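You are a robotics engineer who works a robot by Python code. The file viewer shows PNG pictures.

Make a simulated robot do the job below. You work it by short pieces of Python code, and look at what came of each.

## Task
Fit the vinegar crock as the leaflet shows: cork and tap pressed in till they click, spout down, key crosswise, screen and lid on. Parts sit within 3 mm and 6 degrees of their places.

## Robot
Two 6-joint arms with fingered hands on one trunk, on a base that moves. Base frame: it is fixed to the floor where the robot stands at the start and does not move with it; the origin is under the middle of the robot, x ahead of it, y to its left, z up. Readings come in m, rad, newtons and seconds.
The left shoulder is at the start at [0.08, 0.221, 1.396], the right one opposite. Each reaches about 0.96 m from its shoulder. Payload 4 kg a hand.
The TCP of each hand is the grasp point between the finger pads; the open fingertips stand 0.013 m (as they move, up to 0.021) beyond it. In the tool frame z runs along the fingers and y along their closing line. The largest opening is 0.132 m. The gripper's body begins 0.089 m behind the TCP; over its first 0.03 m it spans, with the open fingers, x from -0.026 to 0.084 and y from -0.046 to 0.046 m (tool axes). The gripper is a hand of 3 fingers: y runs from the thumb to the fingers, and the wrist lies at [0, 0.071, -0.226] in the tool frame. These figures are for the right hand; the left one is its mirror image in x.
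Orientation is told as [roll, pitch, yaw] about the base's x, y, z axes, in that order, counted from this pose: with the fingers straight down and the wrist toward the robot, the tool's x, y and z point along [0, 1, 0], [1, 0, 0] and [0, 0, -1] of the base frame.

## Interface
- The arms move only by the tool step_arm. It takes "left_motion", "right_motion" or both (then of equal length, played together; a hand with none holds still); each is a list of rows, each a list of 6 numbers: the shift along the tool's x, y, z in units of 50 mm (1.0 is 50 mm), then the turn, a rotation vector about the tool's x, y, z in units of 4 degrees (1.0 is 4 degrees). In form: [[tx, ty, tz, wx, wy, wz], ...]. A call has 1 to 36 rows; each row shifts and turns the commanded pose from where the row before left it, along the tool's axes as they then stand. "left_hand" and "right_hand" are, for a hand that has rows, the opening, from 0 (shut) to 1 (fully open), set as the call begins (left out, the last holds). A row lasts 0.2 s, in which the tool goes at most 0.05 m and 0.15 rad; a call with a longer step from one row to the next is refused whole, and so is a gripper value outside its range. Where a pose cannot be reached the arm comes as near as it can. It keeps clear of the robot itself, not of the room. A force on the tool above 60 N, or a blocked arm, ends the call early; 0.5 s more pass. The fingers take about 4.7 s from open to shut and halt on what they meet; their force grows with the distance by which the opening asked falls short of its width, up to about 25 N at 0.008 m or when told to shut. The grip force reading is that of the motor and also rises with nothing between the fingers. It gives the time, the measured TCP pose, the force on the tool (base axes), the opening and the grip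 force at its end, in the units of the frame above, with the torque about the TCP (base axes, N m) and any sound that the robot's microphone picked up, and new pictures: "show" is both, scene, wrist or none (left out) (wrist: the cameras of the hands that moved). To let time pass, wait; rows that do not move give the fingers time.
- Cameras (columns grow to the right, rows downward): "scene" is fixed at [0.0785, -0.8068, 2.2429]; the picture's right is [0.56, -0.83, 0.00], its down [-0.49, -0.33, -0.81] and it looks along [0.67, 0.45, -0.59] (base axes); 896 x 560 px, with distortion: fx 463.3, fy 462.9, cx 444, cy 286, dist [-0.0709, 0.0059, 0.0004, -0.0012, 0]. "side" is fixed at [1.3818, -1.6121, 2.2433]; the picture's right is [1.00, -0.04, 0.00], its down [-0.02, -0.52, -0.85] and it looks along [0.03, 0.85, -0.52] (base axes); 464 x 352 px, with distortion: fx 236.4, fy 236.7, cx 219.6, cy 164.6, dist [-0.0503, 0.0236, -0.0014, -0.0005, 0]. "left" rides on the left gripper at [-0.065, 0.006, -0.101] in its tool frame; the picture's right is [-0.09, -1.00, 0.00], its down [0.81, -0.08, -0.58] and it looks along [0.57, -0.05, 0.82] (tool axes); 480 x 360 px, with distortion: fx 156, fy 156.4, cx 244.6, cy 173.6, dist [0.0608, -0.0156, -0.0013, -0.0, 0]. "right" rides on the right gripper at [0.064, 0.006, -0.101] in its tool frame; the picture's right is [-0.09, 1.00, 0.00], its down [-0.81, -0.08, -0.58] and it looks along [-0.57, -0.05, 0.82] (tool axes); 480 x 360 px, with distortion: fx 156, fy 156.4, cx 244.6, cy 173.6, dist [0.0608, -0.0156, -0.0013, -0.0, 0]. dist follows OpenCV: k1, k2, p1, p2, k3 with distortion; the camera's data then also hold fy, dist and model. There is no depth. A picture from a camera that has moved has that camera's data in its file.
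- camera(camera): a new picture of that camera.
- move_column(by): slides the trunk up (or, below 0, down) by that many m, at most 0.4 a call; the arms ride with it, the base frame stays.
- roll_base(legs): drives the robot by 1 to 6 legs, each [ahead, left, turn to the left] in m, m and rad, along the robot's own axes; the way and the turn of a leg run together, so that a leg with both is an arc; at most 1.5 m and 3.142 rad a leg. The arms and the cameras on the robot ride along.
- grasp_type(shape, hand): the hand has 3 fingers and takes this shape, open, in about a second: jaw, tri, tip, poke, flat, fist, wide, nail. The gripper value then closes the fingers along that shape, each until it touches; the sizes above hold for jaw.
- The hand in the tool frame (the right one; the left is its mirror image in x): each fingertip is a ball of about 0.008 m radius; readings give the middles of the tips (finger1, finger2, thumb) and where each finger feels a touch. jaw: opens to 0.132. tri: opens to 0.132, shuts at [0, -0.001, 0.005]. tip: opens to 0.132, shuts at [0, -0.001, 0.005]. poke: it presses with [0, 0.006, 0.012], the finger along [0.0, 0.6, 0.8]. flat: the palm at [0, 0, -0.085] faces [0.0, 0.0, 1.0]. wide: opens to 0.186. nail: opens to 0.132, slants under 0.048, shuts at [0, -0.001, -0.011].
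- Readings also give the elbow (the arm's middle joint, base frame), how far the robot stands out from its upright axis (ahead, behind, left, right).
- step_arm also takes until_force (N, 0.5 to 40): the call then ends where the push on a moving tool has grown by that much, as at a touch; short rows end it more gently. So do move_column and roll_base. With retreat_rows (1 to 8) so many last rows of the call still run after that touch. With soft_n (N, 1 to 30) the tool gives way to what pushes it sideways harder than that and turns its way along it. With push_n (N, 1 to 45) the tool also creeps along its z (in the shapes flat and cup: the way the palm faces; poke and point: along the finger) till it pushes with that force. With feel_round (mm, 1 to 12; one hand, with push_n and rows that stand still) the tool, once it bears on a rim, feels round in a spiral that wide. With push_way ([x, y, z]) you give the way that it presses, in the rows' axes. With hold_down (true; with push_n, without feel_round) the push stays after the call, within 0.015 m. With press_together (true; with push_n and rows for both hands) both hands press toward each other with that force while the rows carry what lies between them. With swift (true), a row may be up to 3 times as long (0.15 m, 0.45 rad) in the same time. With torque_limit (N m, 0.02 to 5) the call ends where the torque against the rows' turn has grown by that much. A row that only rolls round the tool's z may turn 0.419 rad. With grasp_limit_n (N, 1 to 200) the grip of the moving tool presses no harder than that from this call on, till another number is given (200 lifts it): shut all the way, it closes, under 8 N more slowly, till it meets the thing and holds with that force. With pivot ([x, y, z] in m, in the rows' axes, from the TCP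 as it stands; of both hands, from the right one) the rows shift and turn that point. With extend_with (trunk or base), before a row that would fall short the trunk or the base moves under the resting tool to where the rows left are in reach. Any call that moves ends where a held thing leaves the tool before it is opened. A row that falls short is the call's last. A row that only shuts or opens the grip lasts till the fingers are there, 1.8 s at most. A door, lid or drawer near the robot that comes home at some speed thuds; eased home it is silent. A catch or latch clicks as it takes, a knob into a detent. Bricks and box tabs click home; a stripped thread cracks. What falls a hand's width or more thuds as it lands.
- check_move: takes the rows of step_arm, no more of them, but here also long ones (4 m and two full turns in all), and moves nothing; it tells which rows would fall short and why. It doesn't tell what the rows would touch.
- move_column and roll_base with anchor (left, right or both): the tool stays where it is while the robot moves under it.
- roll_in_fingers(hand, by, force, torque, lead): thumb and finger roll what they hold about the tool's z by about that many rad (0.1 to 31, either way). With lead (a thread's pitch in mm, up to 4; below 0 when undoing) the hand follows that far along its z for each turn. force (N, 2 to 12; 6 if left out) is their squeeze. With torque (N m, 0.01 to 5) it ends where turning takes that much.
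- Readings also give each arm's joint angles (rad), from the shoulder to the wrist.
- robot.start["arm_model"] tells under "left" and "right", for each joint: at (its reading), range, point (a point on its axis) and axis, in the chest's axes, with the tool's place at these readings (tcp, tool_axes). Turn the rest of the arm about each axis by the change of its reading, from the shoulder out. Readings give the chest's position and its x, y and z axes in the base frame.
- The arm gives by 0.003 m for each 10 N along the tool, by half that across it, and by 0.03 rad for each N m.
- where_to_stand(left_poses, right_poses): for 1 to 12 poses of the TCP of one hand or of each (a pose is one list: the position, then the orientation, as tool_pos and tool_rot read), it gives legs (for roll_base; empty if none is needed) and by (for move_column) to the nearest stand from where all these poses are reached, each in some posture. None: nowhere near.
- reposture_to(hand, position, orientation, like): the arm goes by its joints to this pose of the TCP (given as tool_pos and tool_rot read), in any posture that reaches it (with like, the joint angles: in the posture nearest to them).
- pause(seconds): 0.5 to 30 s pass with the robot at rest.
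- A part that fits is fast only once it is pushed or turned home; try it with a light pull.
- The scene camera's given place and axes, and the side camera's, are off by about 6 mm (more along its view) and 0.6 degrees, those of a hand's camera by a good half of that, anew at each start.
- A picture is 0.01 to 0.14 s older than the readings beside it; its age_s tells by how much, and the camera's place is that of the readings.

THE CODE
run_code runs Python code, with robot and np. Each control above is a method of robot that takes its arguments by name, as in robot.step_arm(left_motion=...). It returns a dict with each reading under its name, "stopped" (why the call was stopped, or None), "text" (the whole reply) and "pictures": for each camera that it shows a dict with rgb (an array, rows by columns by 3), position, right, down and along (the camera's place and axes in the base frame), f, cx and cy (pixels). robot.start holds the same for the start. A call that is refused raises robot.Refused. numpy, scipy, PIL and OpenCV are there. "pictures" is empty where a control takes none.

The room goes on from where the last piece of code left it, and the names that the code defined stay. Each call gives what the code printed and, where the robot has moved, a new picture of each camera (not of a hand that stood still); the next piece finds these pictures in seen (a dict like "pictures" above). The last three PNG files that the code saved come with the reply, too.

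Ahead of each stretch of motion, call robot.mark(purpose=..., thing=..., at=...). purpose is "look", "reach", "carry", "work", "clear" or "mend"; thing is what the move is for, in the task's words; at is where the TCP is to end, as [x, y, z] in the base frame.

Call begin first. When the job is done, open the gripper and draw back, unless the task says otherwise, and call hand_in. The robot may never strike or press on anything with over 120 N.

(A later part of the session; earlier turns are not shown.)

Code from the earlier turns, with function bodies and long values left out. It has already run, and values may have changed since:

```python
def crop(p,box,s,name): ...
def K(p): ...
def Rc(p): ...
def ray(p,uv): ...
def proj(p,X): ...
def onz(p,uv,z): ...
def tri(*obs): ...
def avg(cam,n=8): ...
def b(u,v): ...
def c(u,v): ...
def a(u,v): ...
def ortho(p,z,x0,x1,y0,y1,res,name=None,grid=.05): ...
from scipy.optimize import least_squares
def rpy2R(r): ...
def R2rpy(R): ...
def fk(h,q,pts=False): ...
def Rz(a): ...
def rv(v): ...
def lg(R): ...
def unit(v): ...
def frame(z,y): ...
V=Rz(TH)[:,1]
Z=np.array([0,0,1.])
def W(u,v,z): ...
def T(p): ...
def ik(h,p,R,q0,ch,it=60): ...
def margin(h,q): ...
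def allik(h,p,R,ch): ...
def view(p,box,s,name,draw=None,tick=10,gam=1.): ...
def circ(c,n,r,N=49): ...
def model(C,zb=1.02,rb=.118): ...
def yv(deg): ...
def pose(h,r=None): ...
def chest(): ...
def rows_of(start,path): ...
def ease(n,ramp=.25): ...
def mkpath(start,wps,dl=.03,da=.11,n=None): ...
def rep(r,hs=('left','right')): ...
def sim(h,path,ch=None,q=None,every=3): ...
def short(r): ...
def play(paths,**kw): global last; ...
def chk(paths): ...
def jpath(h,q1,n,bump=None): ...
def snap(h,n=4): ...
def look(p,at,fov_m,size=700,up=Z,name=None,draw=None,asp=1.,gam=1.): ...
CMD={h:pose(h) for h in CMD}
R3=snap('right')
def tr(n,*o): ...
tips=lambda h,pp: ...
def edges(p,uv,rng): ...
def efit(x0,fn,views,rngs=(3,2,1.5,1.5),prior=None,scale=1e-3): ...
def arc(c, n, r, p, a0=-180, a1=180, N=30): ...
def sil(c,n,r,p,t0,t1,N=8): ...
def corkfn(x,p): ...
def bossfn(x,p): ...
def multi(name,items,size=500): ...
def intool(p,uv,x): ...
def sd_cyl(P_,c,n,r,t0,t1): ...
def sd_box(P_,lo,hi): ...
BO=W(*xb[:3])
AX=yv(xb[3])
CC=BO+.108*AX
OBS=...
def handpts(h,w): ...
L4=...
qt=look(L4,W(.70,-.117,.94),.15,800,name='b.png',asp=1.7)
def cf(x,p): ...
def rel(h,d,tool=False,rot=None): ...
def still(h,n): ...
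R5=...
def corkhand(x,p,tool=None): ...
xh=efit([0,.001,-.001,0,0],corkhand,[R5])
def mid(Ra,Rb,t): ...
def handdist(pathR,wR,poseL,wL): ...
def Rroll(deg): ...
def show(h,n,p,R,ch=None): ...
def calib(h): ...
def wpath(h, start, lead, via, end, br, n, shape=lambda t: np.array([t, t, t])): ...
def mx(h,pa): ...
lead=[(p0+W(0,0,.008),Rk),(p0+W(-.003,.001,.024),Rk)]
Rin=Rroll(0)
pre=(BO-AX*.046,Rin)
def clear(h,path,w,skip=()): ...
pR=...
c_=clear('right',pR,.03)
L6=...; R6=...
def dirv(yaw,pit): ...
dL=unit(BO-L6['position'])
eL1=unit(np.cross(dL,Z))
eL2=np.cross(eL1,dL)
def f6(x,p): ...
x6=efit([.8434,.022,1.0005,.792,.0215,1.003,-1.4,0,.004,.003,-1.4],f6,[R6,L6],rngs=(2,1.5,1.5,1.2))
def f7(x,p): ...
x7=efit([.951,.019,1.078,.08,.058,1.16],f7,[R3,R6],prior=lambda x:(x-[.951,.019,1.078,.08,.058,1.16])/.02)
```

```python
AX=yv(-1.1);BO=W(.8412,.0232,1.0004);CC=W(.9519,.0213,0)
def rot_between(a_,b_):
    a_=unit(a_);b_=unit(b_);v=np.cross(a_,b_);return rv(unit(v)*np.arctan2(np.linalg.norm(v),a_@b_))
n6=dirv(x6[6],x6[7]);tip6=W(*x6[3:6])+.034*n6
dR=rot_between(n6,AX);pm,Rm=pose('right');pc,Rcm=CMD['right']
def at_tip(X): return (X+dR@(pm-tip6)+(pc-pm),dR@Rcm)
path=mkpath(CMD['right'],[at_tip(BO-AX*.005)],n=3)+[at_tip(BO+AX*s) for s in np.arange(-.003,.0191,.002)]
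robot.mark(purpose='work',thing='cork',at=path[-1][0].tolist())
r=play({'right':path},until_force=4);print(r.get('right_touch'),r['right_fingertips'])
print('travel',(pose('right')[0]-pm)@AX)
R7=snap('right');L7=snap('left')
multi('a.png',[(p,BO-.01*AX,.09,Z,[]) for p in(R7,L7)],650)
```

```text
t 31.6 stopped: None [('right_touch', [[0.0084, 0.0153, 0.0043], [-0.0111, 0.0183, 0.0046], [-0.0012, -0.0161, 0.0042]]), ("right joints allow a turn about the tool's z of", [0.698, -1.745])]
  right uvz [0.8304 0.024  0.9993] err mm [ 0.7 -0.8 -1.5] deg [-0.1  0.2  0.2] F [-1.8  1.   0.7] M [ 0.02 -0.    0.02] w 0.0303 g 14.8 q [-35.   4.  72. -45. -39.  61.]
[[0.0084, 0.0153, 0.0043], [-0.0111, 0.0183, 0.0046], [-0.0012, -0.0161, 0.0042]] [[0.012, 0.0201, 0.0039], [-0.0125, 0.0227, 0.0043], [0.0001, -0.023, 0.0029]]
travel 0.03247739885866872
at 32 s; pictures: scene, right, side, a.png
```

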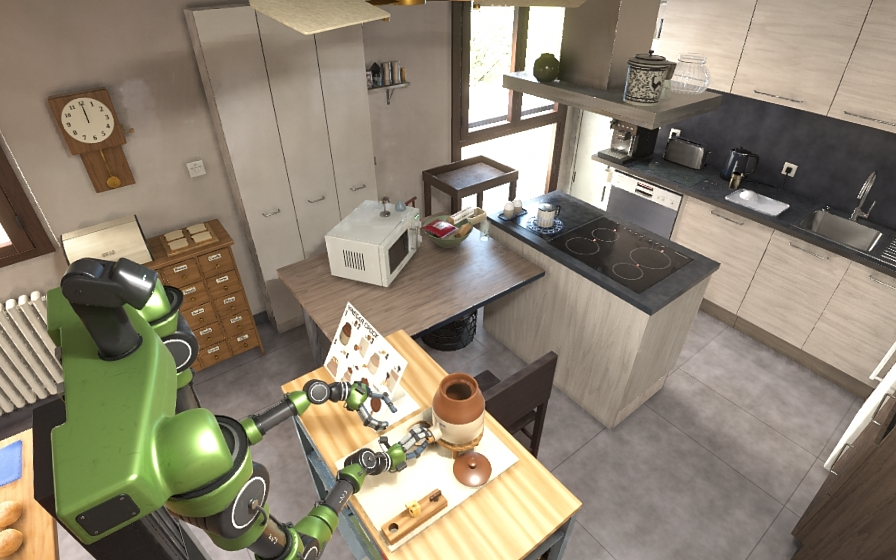

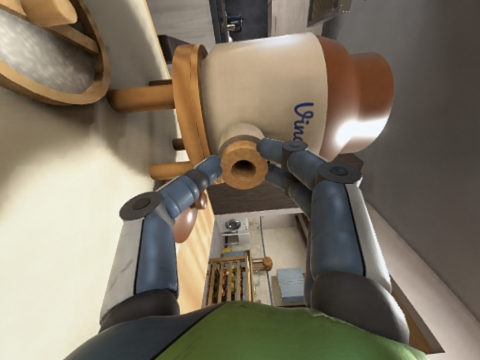

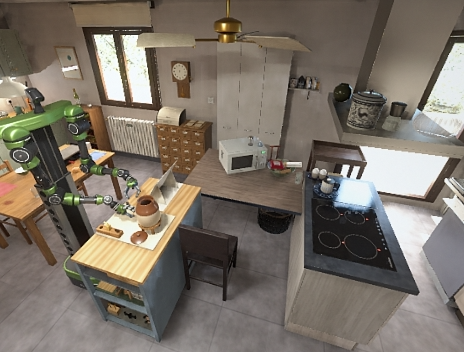

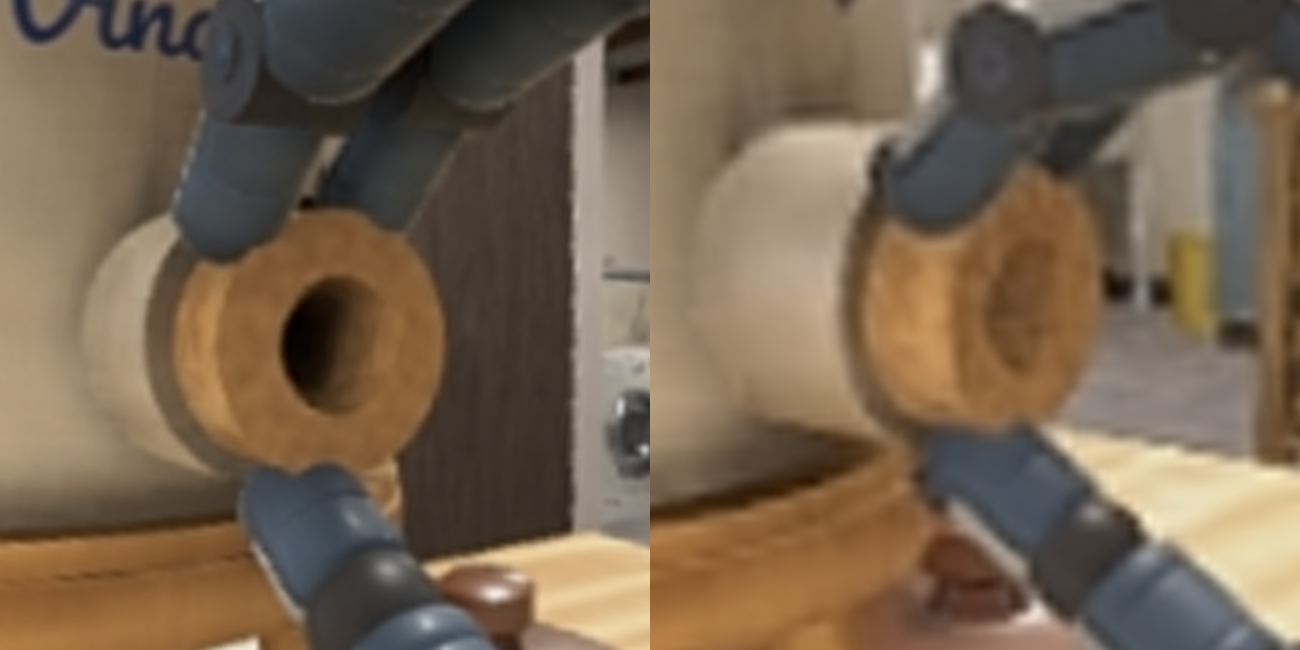

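```python
pc,Rcm=CMD['right'];pm=pose('right')[0]
path=[(pc+AX*s,Rcm) for s in np.arange(.0007,.0085,.0007)]
robot.mark(purpose='work',thing='cork',at=(pm+AX*.002).tolist())
r=play({'right':path},until_force=12);print(r.get('right_touch'),r['right_fingertips'])
print('travel',(pose('right')[0]-pm)@AX)
R8=snap('right');L8=snap('left')
multi('a.png',[(p,BO-.01*AX,.09,Z,[]) for p in(R8,L8)],650)
```

```text
t 34.5 stopped: stopped in row 12 (right hand): the force on the tool changed by as much as was asked; the commanded pose now lies on the row's line, as far along as the tool got [('right_touch', [[0.0092, 0.0158, 0.007], [-0.0104, 0.0184, 0.0076], [-0.001, -0.0161, 0.003]]), ("right joints allow a turn about the tool's z of", [0.698, -1.745]), ('heard', 'snap'), ('stopped in row 12 (right hand)', "the force on the tool changed by as much as was asked; the commanded pose now lies on the row's line, as far along as the tool got")]
  right uvz [0.8326 0.0239 1.0003] err mm [-5.6 -0.7 -0.5] deg [-0.1  0.1  0.1] F [-3.5  0.2  1.3] M [ 0.01 -0.11 -0.02] w 0.0297 g 19.7 q [-35.   4.  72. -45. -39.  61.]
[[0.0092, 0.0158, 0.007], [-0.0104, 0.0184, 0.0076], [-0.001, -0.0161, 0.003]] [[0.012, 0.0192, 0.004], [-0.0125, 0.0227, 0.0043], [0.0002, -0.0221, 0.0033]]
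travel 0.0021531162598579113
at 35 s; pictures: scene, side, a.png
```

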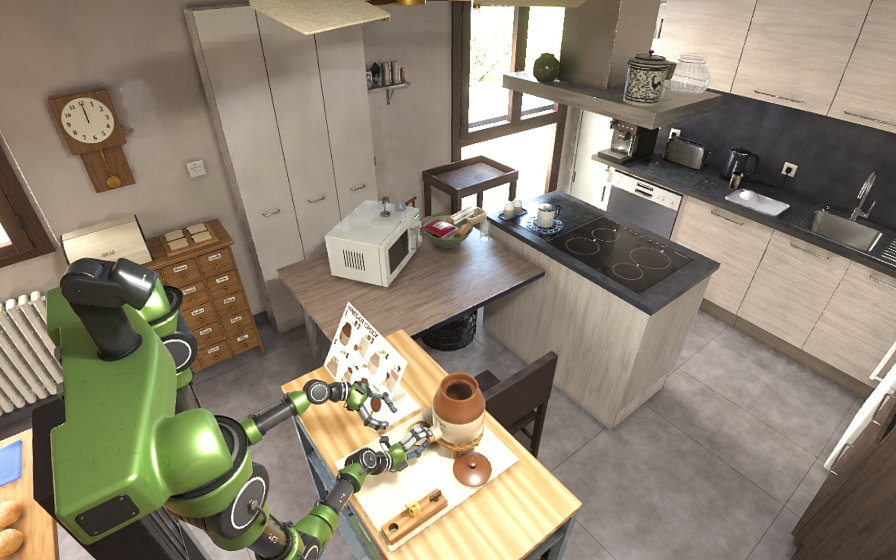

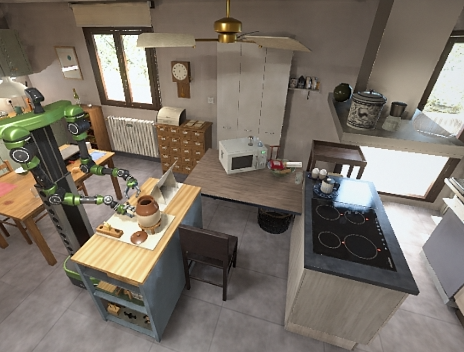

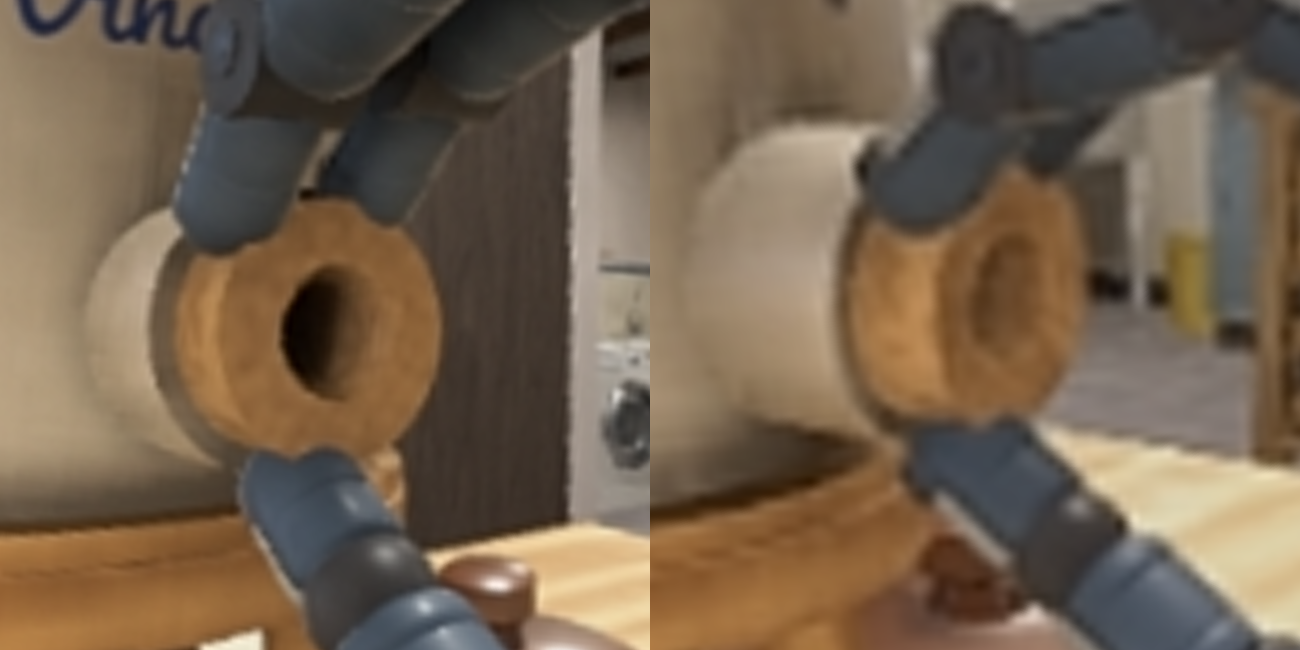

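```python
pc,Rcm=CMD['right'];pm=pose('right')[0]
path=[(pc-AX*s,Rcm) for s in np.arange(.0008,.0033,.0008)];path+=[path[-1]]*2
robot.mark(purpose='work',thing='cork',at=(pm-AX*.001).tolist())
r=play({'right':path},until_force=8);print(r.get('right_touch'),r['right_fingertips'])
print('travel',(pose('right')[0]-pm)@AX)
R9=snap('right');L9=snap('left')
multi('a.png',[(p,BO-.01*AX,.07,Z,[]) for p in(L8,L9)],650)
```

```text
t 35.9 stopped: None [('left_mean force', [0.39, 0.55, 0.46]), ('right_mean force', [2.97, -1.34, -4.94]), ('right_touch', [[0.0094, 0.015, 0.0064], [-0.0102, 0.0176, 0.0057], [-0.0007, -0.0165, 0.0036]]), ("right joints allow a turn about the tool's z of", [0.698, -1.745])]
  right uvz [0.8317 0.024  0.9994] err mm [ 2.3  0.1 -0.9] deg [-0.   0.3 -0.2] F [ 3.7 -0.2 -5.7] M [0.02 0.08 0.03] w 0.0289 g 20.3 q [-35.   4.  73. -45. -40.  61.]
[[0.0094, 0.015, 0.0064], [-0.0102, 0.0176, 0.0057], [-0.0007, -0.0165, 0.0036]] [[0.012, 0.0195, 0.0048], [-0.0123, 0.0224, 0.0057], [-0.0002, -0.0233, 0.0036]]
travel -0.0008887392795100393
at 36 s; pictures: scene, side, a.png
```

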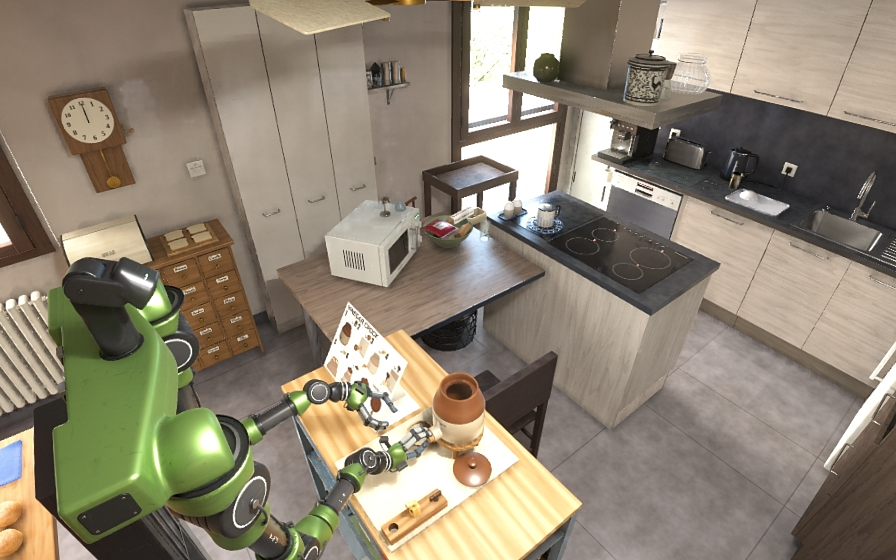

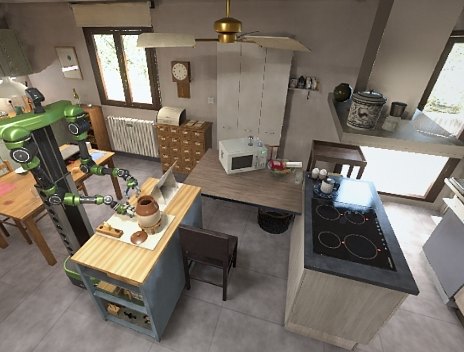

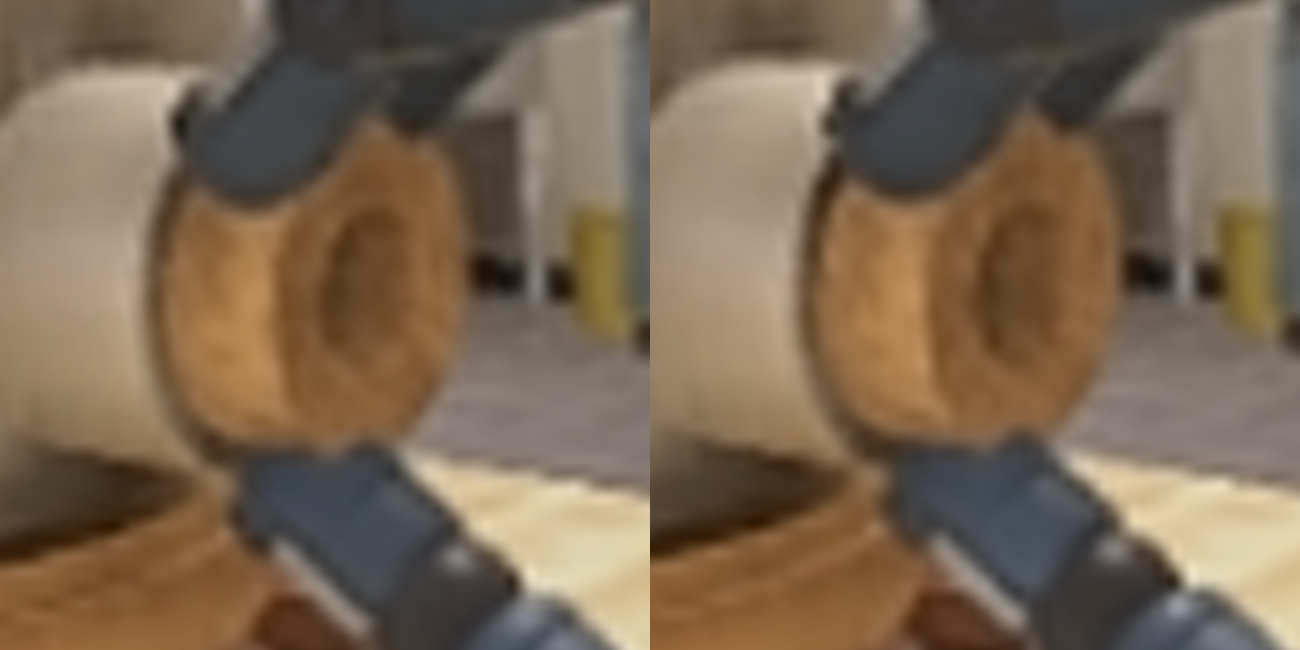

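```python
def shifted(p,o):
    q=dict(p);q['position']=np.array(p['position'])-o;return q
oL=.004*eL1+.003*eL2
L4c=shifted(L4,oL);qtc=shifted(qt,oL)
q5=look(R5,W(.72,-.117,.94),.12,650)
A1=tr('top near +u',(q5,(960-650,205)),(qtc,(718,312)))
A2=tr('top near -u',(q5,(997-650,170)),(qtc,(848,315)))
A3=tr('bot near +u',(q5,(962-650,388)),(qtc,(718,549)))
print(T(onz(q5,(1085-650,218),A1[2])))
def tapmodel(c,Rt,p=None):
    # c: centre of the block's shoulder face; Rt columns: x up (key side), y, z towards the shank tip
    hx,hy,Lb=TD[:3];f=lambda L:np.array(L)@Rt.T+c;out=[]
    for z in(0,-Lb): out.append(f([[hx,hy,z],[hx,-hy,z],[-hx,-hy,z],[-hx,hy,z],[hx,hy,z]]))
    for sx in(1,-1):
        for sy in(1,-1): out.append(f([[sx*hx,sy*hy,0],[sx*hx,sy*hy,-Lb]]))
    k=TD[4];zk=-TD[3];out.append(f([[hx,k,zk+k],[hx,-k,zk+k],[hx,-k,zk-k],[hx,k,zk-k],[hx,k,zk+k]]))
    return out
TD=[.012,.014,.048,.026,.007]
TP=W((T(A1)[0]+T(A2)[0])/2,T(A1)[1]-.014,A3[2]);print(T(TP))
multi('a.png',[(p,TP+.035*Z,.11,Z,tapmodel(TP,frame(-Z,-V))) for p in(R5,L4c)],650)
```

```text
top near +u [ 0.6956 -0.1277  0.9521] [1.6 1.6]
top near -u [ 0.6707 -0.1271  0.952 ] [1.7 1.7]
bot near +u [ 0.6942 -0.1277  0.9051] [3.5 3.5]
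[ 0.6909 -0.1029  0.9521]
[ 0.6832 -0.1417  0.9051]
at 36 s; pictures: a.png
```

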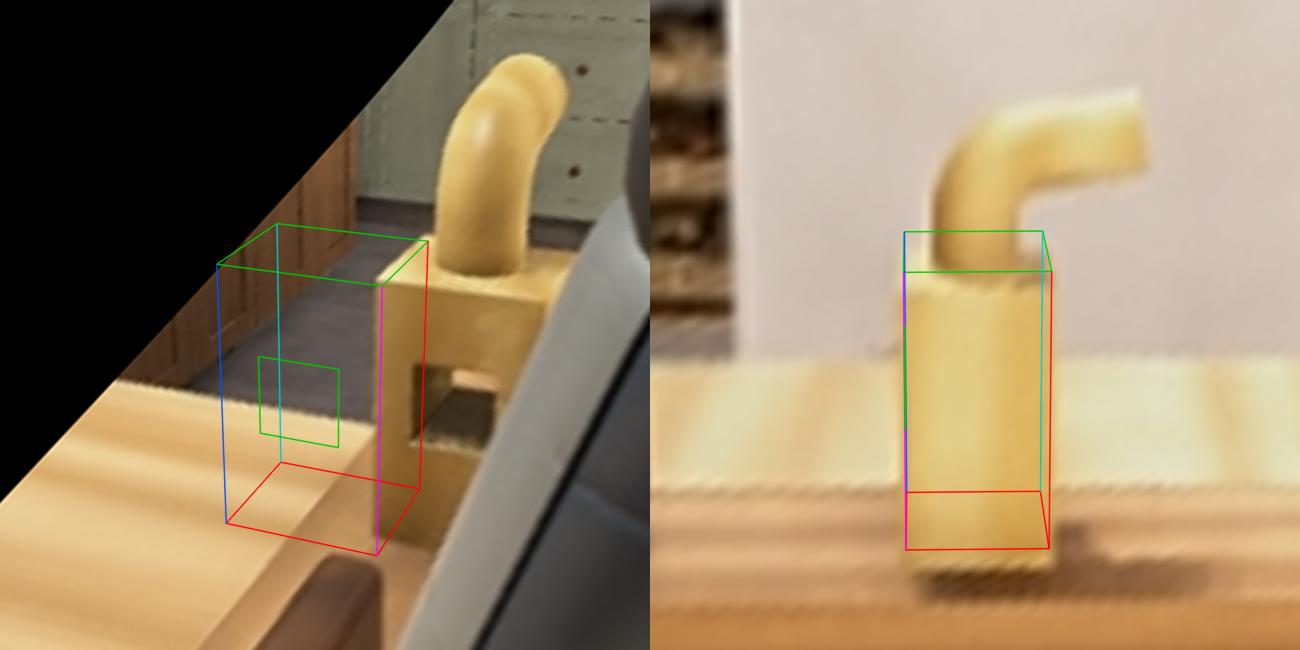

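```python
def seg(a_,b_,N=10,t0=.12,t1=.88): a_=np.array(a_,float);b_=np.array(b_,float);return a_+np.outer(np.linspace(t0,t1,N),b_-a_)
def ft(x,p):
    c=W(*x[:3]);Rt=frame(-Z,yv(-90+x[3]));hx,hy,Lb,zk,k=x[4:9];f=lambda L:np.array(L)@Rt.T+c;zk=-zk
    if p is R5:
        E=[seg([hx,hy,0],[hx,hy,-Lb]),seg([hx,hy,-Lb],[hx,-hy,-Lb],t1=.75),seg([hx,hy,-Lb],[-hx,hy,-Lb],6),seg([hx,hy,0],[hx,-hy,0],4,t1=.35),
           seg([hx,k,zk+k],[hx,k,zk-k],6),seg([hx,k,zk-k],[hx,-k,zk-k],6),seg([hx,k,zk+k],[hx,-k,zk+k],6),seg([hx,-k,zk+k],[hx,-k,zk-k],6)]
    else: E=[seg([hx,-hy,0],[hx,-hy,-Lb]),seg([-hx,-hy,0],[-hx,-hy,-Lb]),seg([hx,-hy,0],[-hx,-hy,0])]
    return [f(e) for e in E]
x0=np.array([.682,-.113,.910,0,.012,.014,.046,.024,.007])
xt=efit(x0,ft,[R5,L4c],prior=lambda x:(x-x0)/[.01,.01,.01,10,.003,.003,.005,.005,.003])
TD=list(xt[4:9]);TP=W(*xt[:3]);Rt=frame(-Z,yv(-90+xt[3]))
multi('a.png',[(p,TP+.035*Z,.11,Z,tapmodel(TP,Rt)) for p in(R5,L4c,R3)],480)
```

```text
fit [ 0.6817 -0.1117  0.9095 -8.6427  0.0116  0.0169  0.046   0.0243  0.0063] sd [0.0005 0.0003 0.0003 1.696  0.0002 0.0004 0.0004 0.0005 0.0001] med res 0.17
at 36 s; pictures: a.png
```

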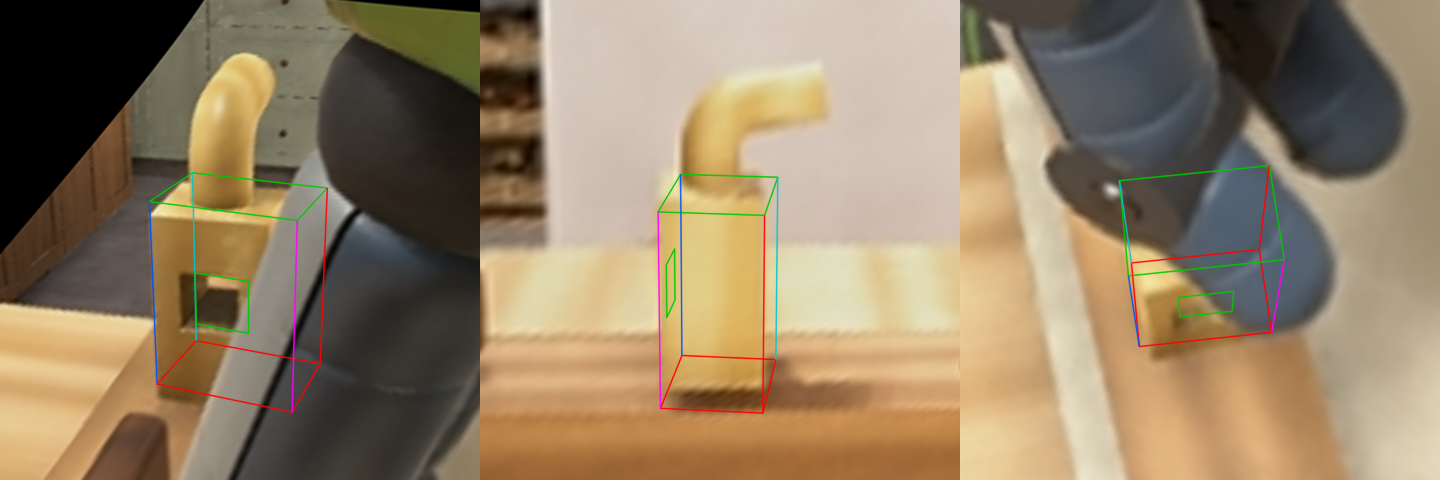

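```python
TP=W(.683,-.114,.909)
pc,Rcm=CMD['right']
back=(pc-AX*.035,Rcm)
p1=still('right',4)+mkpath(CMD['right'],[back],n=3)
Rt=frame(-Z,-V);hovT=(TP+Z*.075,Rt)
p2=mkpath(back,[(W(.755,-.02,1.03),mid(Rcm,Rt,.3)),(W(.70,-.095,1.03),mid(Rcm,Rt,.85)),(TP+Z*.098,Rt),hovT],da=.12)
sim('right',p1+p2,every=4);c_=clear('right',p2,.056);handdist(p1+p2,.056,pose('left'),.046)
if mx('right',p1+p2) and chk({'right':p1+p2}) and c_>.005:
    robot.mark(purpose='clear',thing='cork',at=back[0].tolist())
    r=play({'right':still('right',1)},right_hand=.056/.132)
    r=play({'right':p1[4:]});R10=snap('right');L10=snap('left')
    if r['ok']:
        robot.mark(purpose='reach',thing='tap',at=(TP+Z*.028).tolist())
        r=play({'right':p2});R11=snap('right');L11=snap('left')
        multi('a.png',[(R10,BO-.01*AX,.08,Z,[]),(L10,BO-.01*AX,.08,Z,[])],600)
        multi('b.png',[(R11,TP+.04*Z,.1,Z,[]),(L11,TP+.045*Z,.12,Z,[])],650)
```

```text
0 [0.829 0.024 1.   ] wrist [0.601 0.026 1.063] elbow [ 0.33 -0.16  1.18] [-35.   4.  72. -45. -39.  61.] 0.0000
4 [0.819 0.024 1.   ] wrist [0.591 0.026 1.063] elbow [ 0.33 -0.16  1.18] [-36.   3.  74. -46. -40.  62.] 0.0000
8 [0.789 0.019 1.005] wrist [0.565 0.028 1.078] elbow [ 0.3  -0.17  1.18] [-39.  -1.  81. -42. -46.  63.] 0.0000
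12 [ 0.765 -0.008  1.027] wrist [0.567 0.024 1.152] elbow [ 0.29 -0.18  1.18] [-38.  -3.  96. -23. -64.  64.] 0.0000
16 [ 0.74 -0.04  1.03] wrist [ 0.594 -0.004  1.212] elbow [ 0.3  -0.18  1.18] [-32.  -2. 105.  -5. -80.  72.] 0.0000
20 [ 0.719 -0.07   1.03 ] wrist [ 0.635 -0.06   1.251] elbow [ 0.32 -0.18  1.18] [-21.   1. 108.  13. -93.  83.] 0.0000
24 [ 0.696 -0.1    1.029] wrist [ 0.67  -0.139  1.261] elbow [ 0.34 -0.18  1.18] [  -9.    3.  107.   32. -101.   96.] 0.0000
28 [ 0.683 -0.114  0.992] wrist [ 0.683 -0.185  1.218] elbow [ 0.34 -0.19  1.18] [ -2.   3.  99.  41. -99.  99.] 0.0000
29 [ 0.683 -0.114  0.984] wrist [ 0.683 -0.185  1.21 ] elbow [ 0.34 -0.19  1.18] [ -2.   3.  98.  40. -98.  98.] 0.0001
margin 13.5 max step 5.2
clear right {'boss': (37, 0, 30), 'tap': (11, 21, 15)}
hands apart (np.float64(0.015476236856581765), 12, (np.int64(57), np.int64(6)))
n 30 max row [0.013 0.117] total rot 120.92380769740012
check: every row is in reach
t 38.4 stopped: None [('left_mean force', [-0.14, -0.01, -0.19]), ('right_mean force', [0.4, -0.09, -0.71]), ("right joints allow a turn about the tool's z of", [0.698, -1.745])]
  right uvz [0.8316 0.024  0.9991] err mm [ 2.2  0.1 -1.2] deg [-0.   0.  -0.2] F [-0.6  0.4 -0.3] M [-0.   -0.05 -0.02] w 0.0553 g 0.0 q [-35.   4.  72. -45. -40.  61.]
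t 39.4 stopped: None [("right joints allow a turn about the tool's z of", [0.698, -2.094])]
  right uvz [0.7942 0.0247 1.0004] err mm [-0.2  0.1  0.1] deg [-0.   0.2 -0.1] F [-0.1  1.1  0.4] M [-0.01 -0.01  0.03] w 0.0556 g 0.1 q [-38.  -1.  78. -47. -43.  64.]
t 44.4 stopped: None [("right joints allow a turn about the tool's z of", [1.222, -0.524])]
  right uvz [ 0.6837 -0.1123  0.9824] err mm [ 0.7  1.7 -1.6] deg [-0.1 -0.1 -0.1] F [0.4 0.4 0.3] M [-0.03 -0.    0.01] w 0.0556 g 0.0 q [ -2.   3.  98.  40. -98.  98.]
at 44 s; pictures: scene, right, side, a.png, b.png
```

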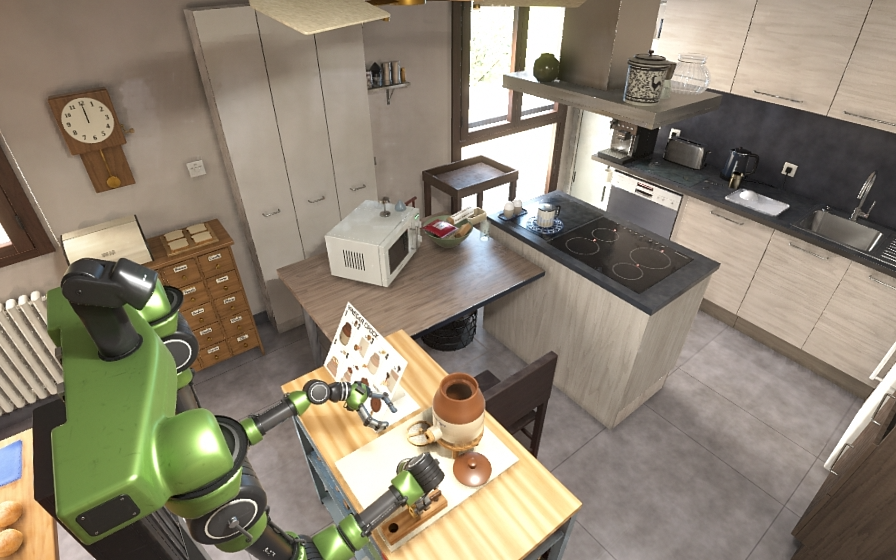

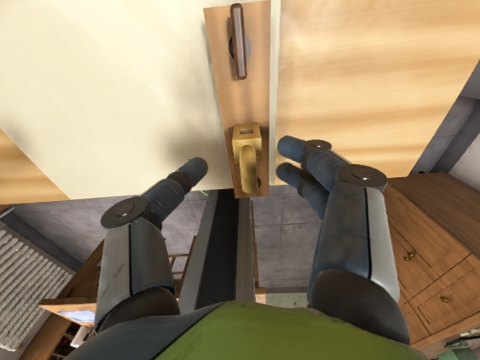

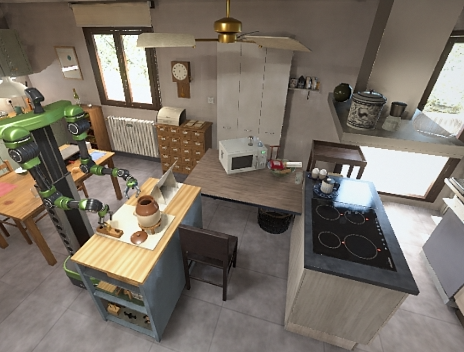

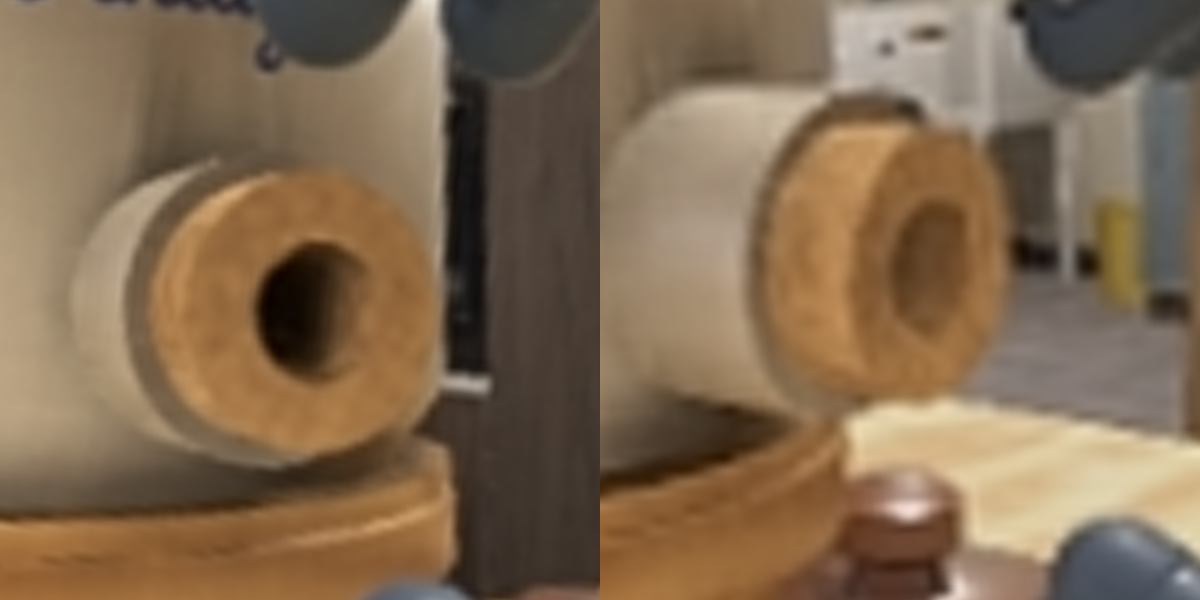

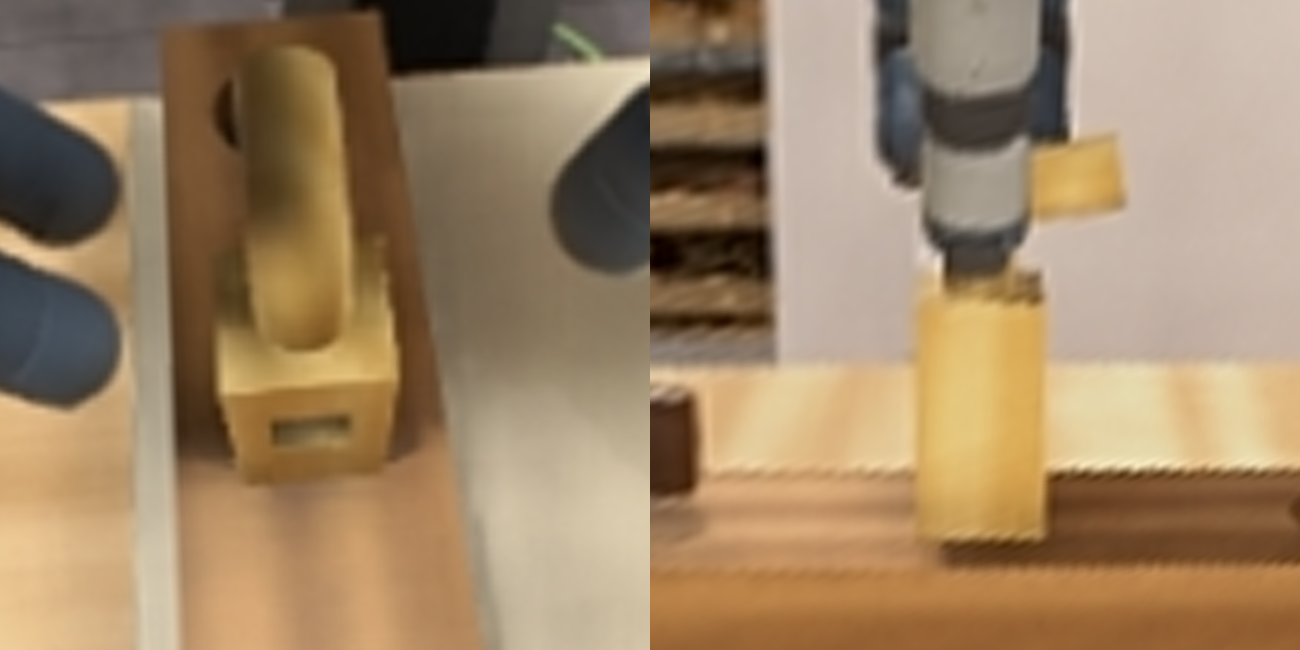

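```python
qa=look(R11,TP+.04*Z,.1,650);qb=look(L11,TP+.045*Z,.12,650)
def tpts(x,o=0):
    c=W(*x[:3])+o;Rt=frame(-Z,yv(-90+x[3]));hx,hy,Lb,zk,k=x[4:9];return lambda L:np.array(L)@Rt.T+c
def res(x):
    hx,hy,Lb,zk,k=x[4:9];f=tpts(x);g=tpts(x,x[9]*eL1+x[10]*eL2)
    return np.concatenate([((proj(qa,f([[hx,hy,-Lb],[hx,-hy,-Lb],[hx,hy,0],[hx,-hy,0],[hx,k,-zk-k],[hx,-k,-zk-k],[hx,k,-zk+k],[hx,-k,-zk+k]]))-[[217,392],[400,379],[241,485],[386,473],[272,420],[353,415],[277,447],[350,442]])/6).ravel(),
     ((proj(q5,f([[hx,hy,-Lb],[-hx,hy,-Lb],[hx,hy,0],[hx,k,-zk-k],[hx,k,-zk+k],[hx,-k,-zk-k]]))-[[309,204],[347,169],[312,387],[336,263],[337,320],[399,272]])/6).ravel(),
     ((proj(qb,g([[hx,-hy,-Lb],[-hx,-hy,-Lb],[hx,-hy,0],[-hx,-hy,0]]))-[[267,303],[398,303],[268,541],[396,541]])/10).ravel(),(x[9:]-[.004,.003])/.003])
s=least_squares(res,[.683,-.114,.909,0,.012,.014,.046,.024,.007,.004,.003]);xt=s.x;print(xt,np.abs(s.fun).max())
TD=list(xt[4:9]);TP=W(*xt[:3]);Rt=frame(-Z,yv(-90+xt[3]))
multi('a.png',[(p,TP+.035*Z,.11,Z,tapmodel(TP,Rt)) for p in(R11,R5,shifted(L11,xt[9]*eL1+xt[10]*eL2))],480)
def fc(x,p):
    c=W(*x[:3]);n=AX
    if p['h']=='left': c=c+x[3]*eL1+x[4]*eL2
    return [arc(c,n,.009,p),arc(c,n,.0182,p,100,260,16),arc(c+.014*n,n,.0182,p,-80,80,16)]
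x10=efit([.8285,.0235,1.0004,.0026,.0042],fc,[R10,L10],rngs=(2,1.5,1.2))
multi('b.png',[(p,BO-.01*AX,.08,Z,fc(x10,p)) for p in(R10,L10)],500)
```

```text
[ 0.6826 -0.1163  0.9086 -3.039   0.0119  0.0129  0.0451  0.0256  0.0064
  0.0029  0.0061] 1.2674102463003674
fit [ 0.8251  0.0235  0.9989 -0.0007  0.0064] sd [0.0008 0.0003 0.0001 0.0005 0.0003] med res 0.12
at 44 s; pictures: a.png, b.png
```

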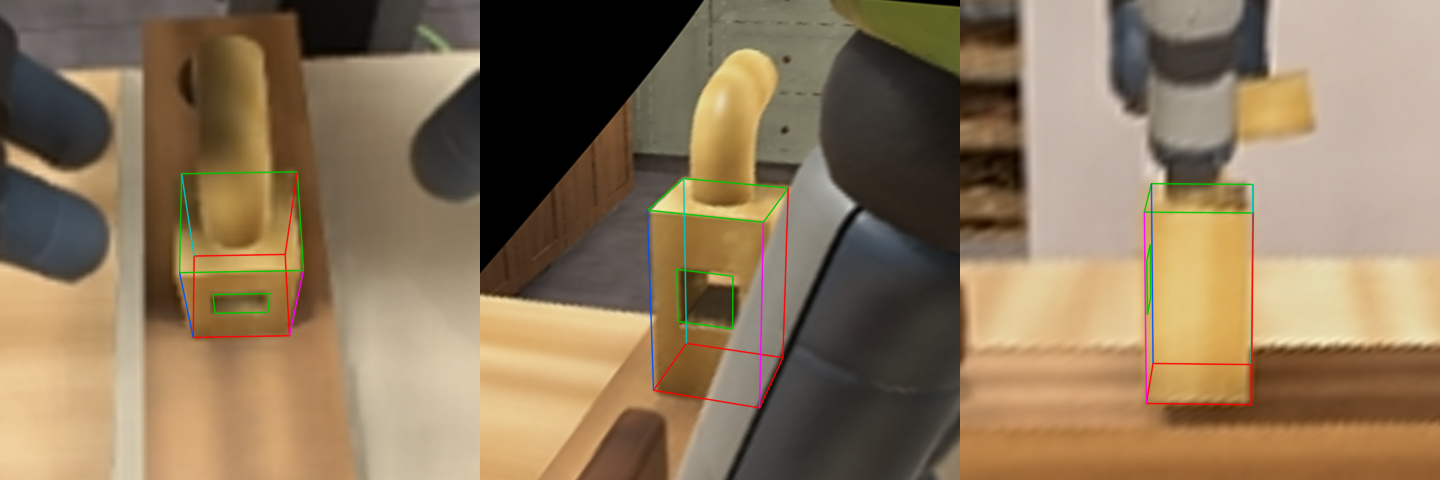

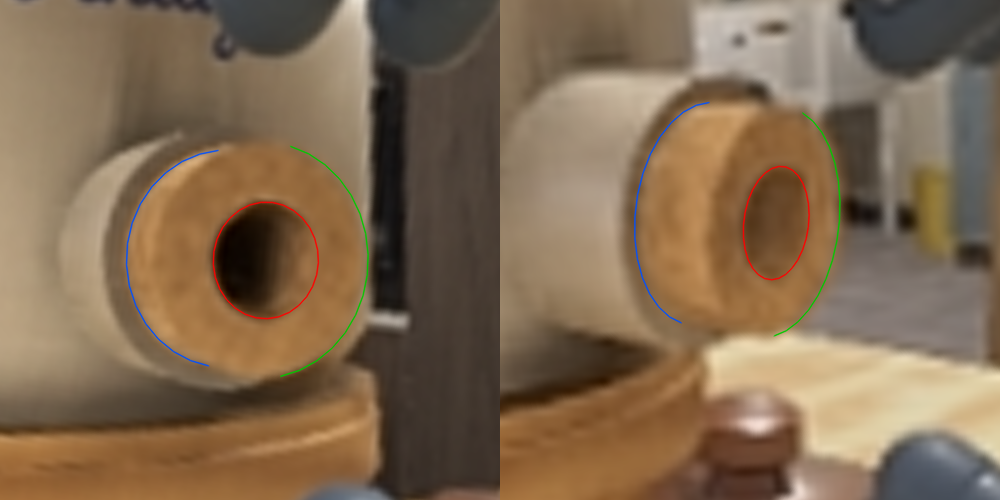

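```python
tgT=(W(.6815,-.1178,.936),frame(-Z,yv(-92.5)))
pR=mkpath(CMD['right'],[(tgT[0]+Z*.022,tgT[1]),tgT],n=5);clear('right',pR,.056,skip=('tap',))
robot.mark(purpose='reach',thing='tap',at=tgT[0].tolist())
r=play({'right':pR});R12=snap('right');L12=snap('left');print(r['right_fingertips'])
multi('a.png',[(R12,TP+.03*Z,.1,Z,tapmodel(TP,Rt)+tips('right',R12)),(L12,TP+.035*Z,.1,Z,[])],650)
```

```text
clear right {'table': (42, 4, 0), 'rack': (11, 4, 30), 'key': (48, 3, 0)}
t 45.9 stopped: None [("right joints allow a turn about the tool's z of", [1.222, -0.698])]
  right uvz [ 0.6825 -0.1195  0.9345] err mm [ 1.  -1.7 -1.5] deg [0.  0.1 0.3] F [ 0.3  0.2 -0.3] M [ 0.   -0.03  0.  ] w 0.0556 g 0.1 q [ -1.   3.  91.  40. -91.  94.]
[[0.0116, 0.0355, 0.0045], [-0.0119, 0.035, 0.0047], [0.0, -0.0371, 0.0039]]
at 46 s; pictures: scene, right, side, a.png
```

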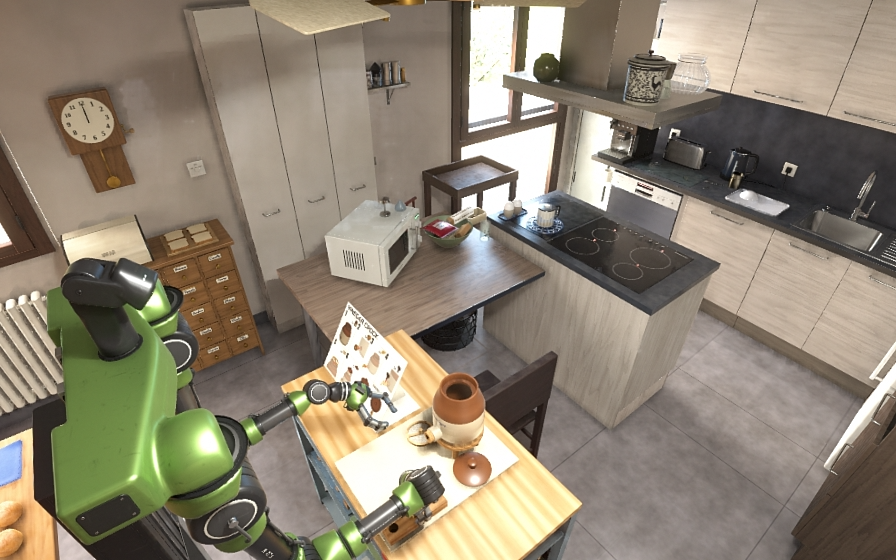

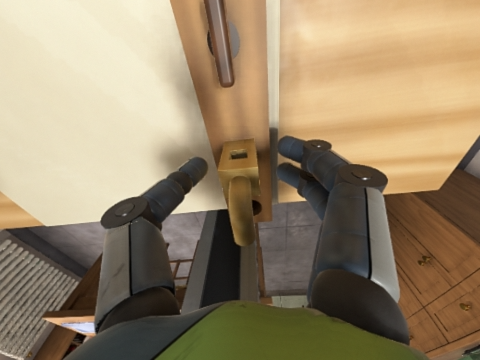

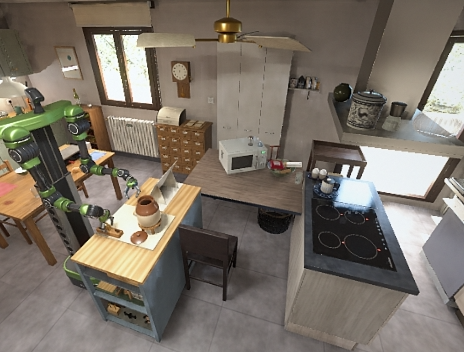

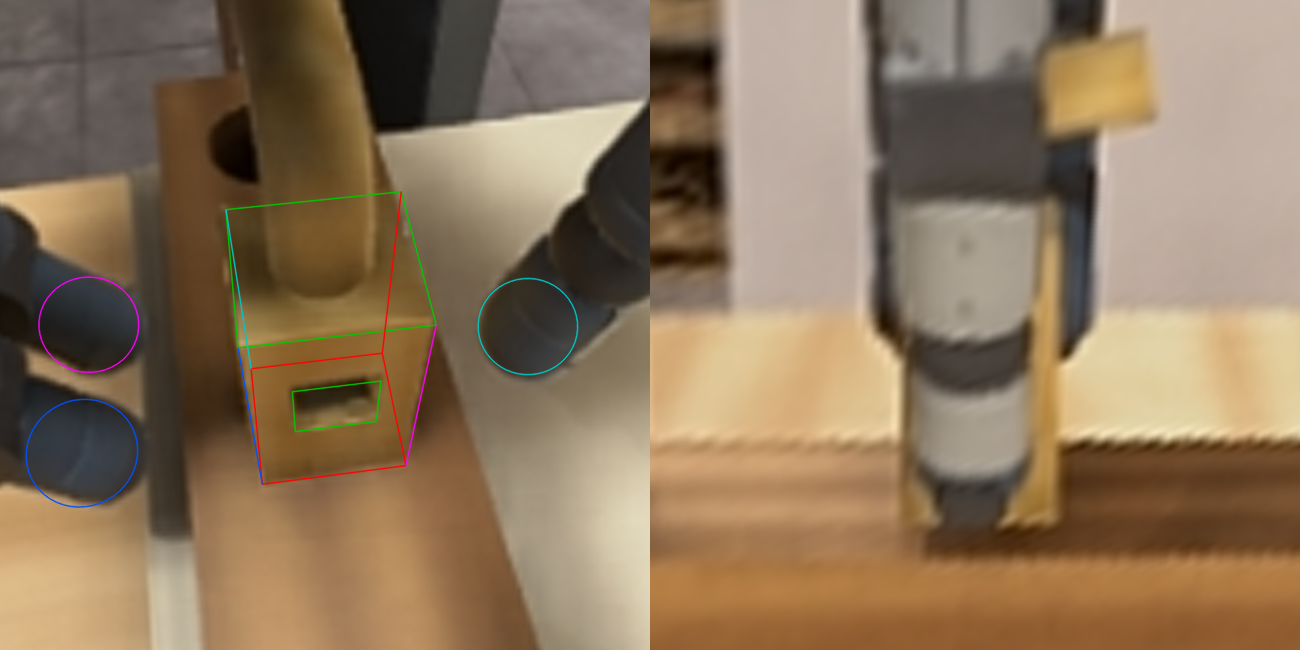

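```python
tg=rel('right',W(-.0003,.0012,0))
r=play({'right':[tg,tg]},right_hand=0.,grasp_limit_n=20);print(r.get('right_touch'),r['right_fingertips'])
R13=snap('right');L13=snap('left')
multi('a.png',[(R13,TP+.03*Z,.1,Z,tapmodel(TP,Rt)),(L13,TP+.035*Z,.1,Z,[])],650)
```

```text
t 46.8 stopped: None [("right joints allow a turn about the tool's z of", [1.222, -0.698])]
  right uvz [ 0.6824 -0.1168  0.935 ] err mm [ 1.2 -0.2 -1. ] deg [0.  0.1 0.3] F [-0.1  0.1  0.6] M [ 0.   -0.04  0.  ] w 0.0391 g 0.1 q [ -1.   2.  91.  40. -91.  95.]
None [[0.0113, 0.0273, 0.0048], [-0.0126, 0.0269, 0.0048], [0.0003, -0.0265, 0.004]]
at 47 s; pictures: scene, right, side, a.png
```

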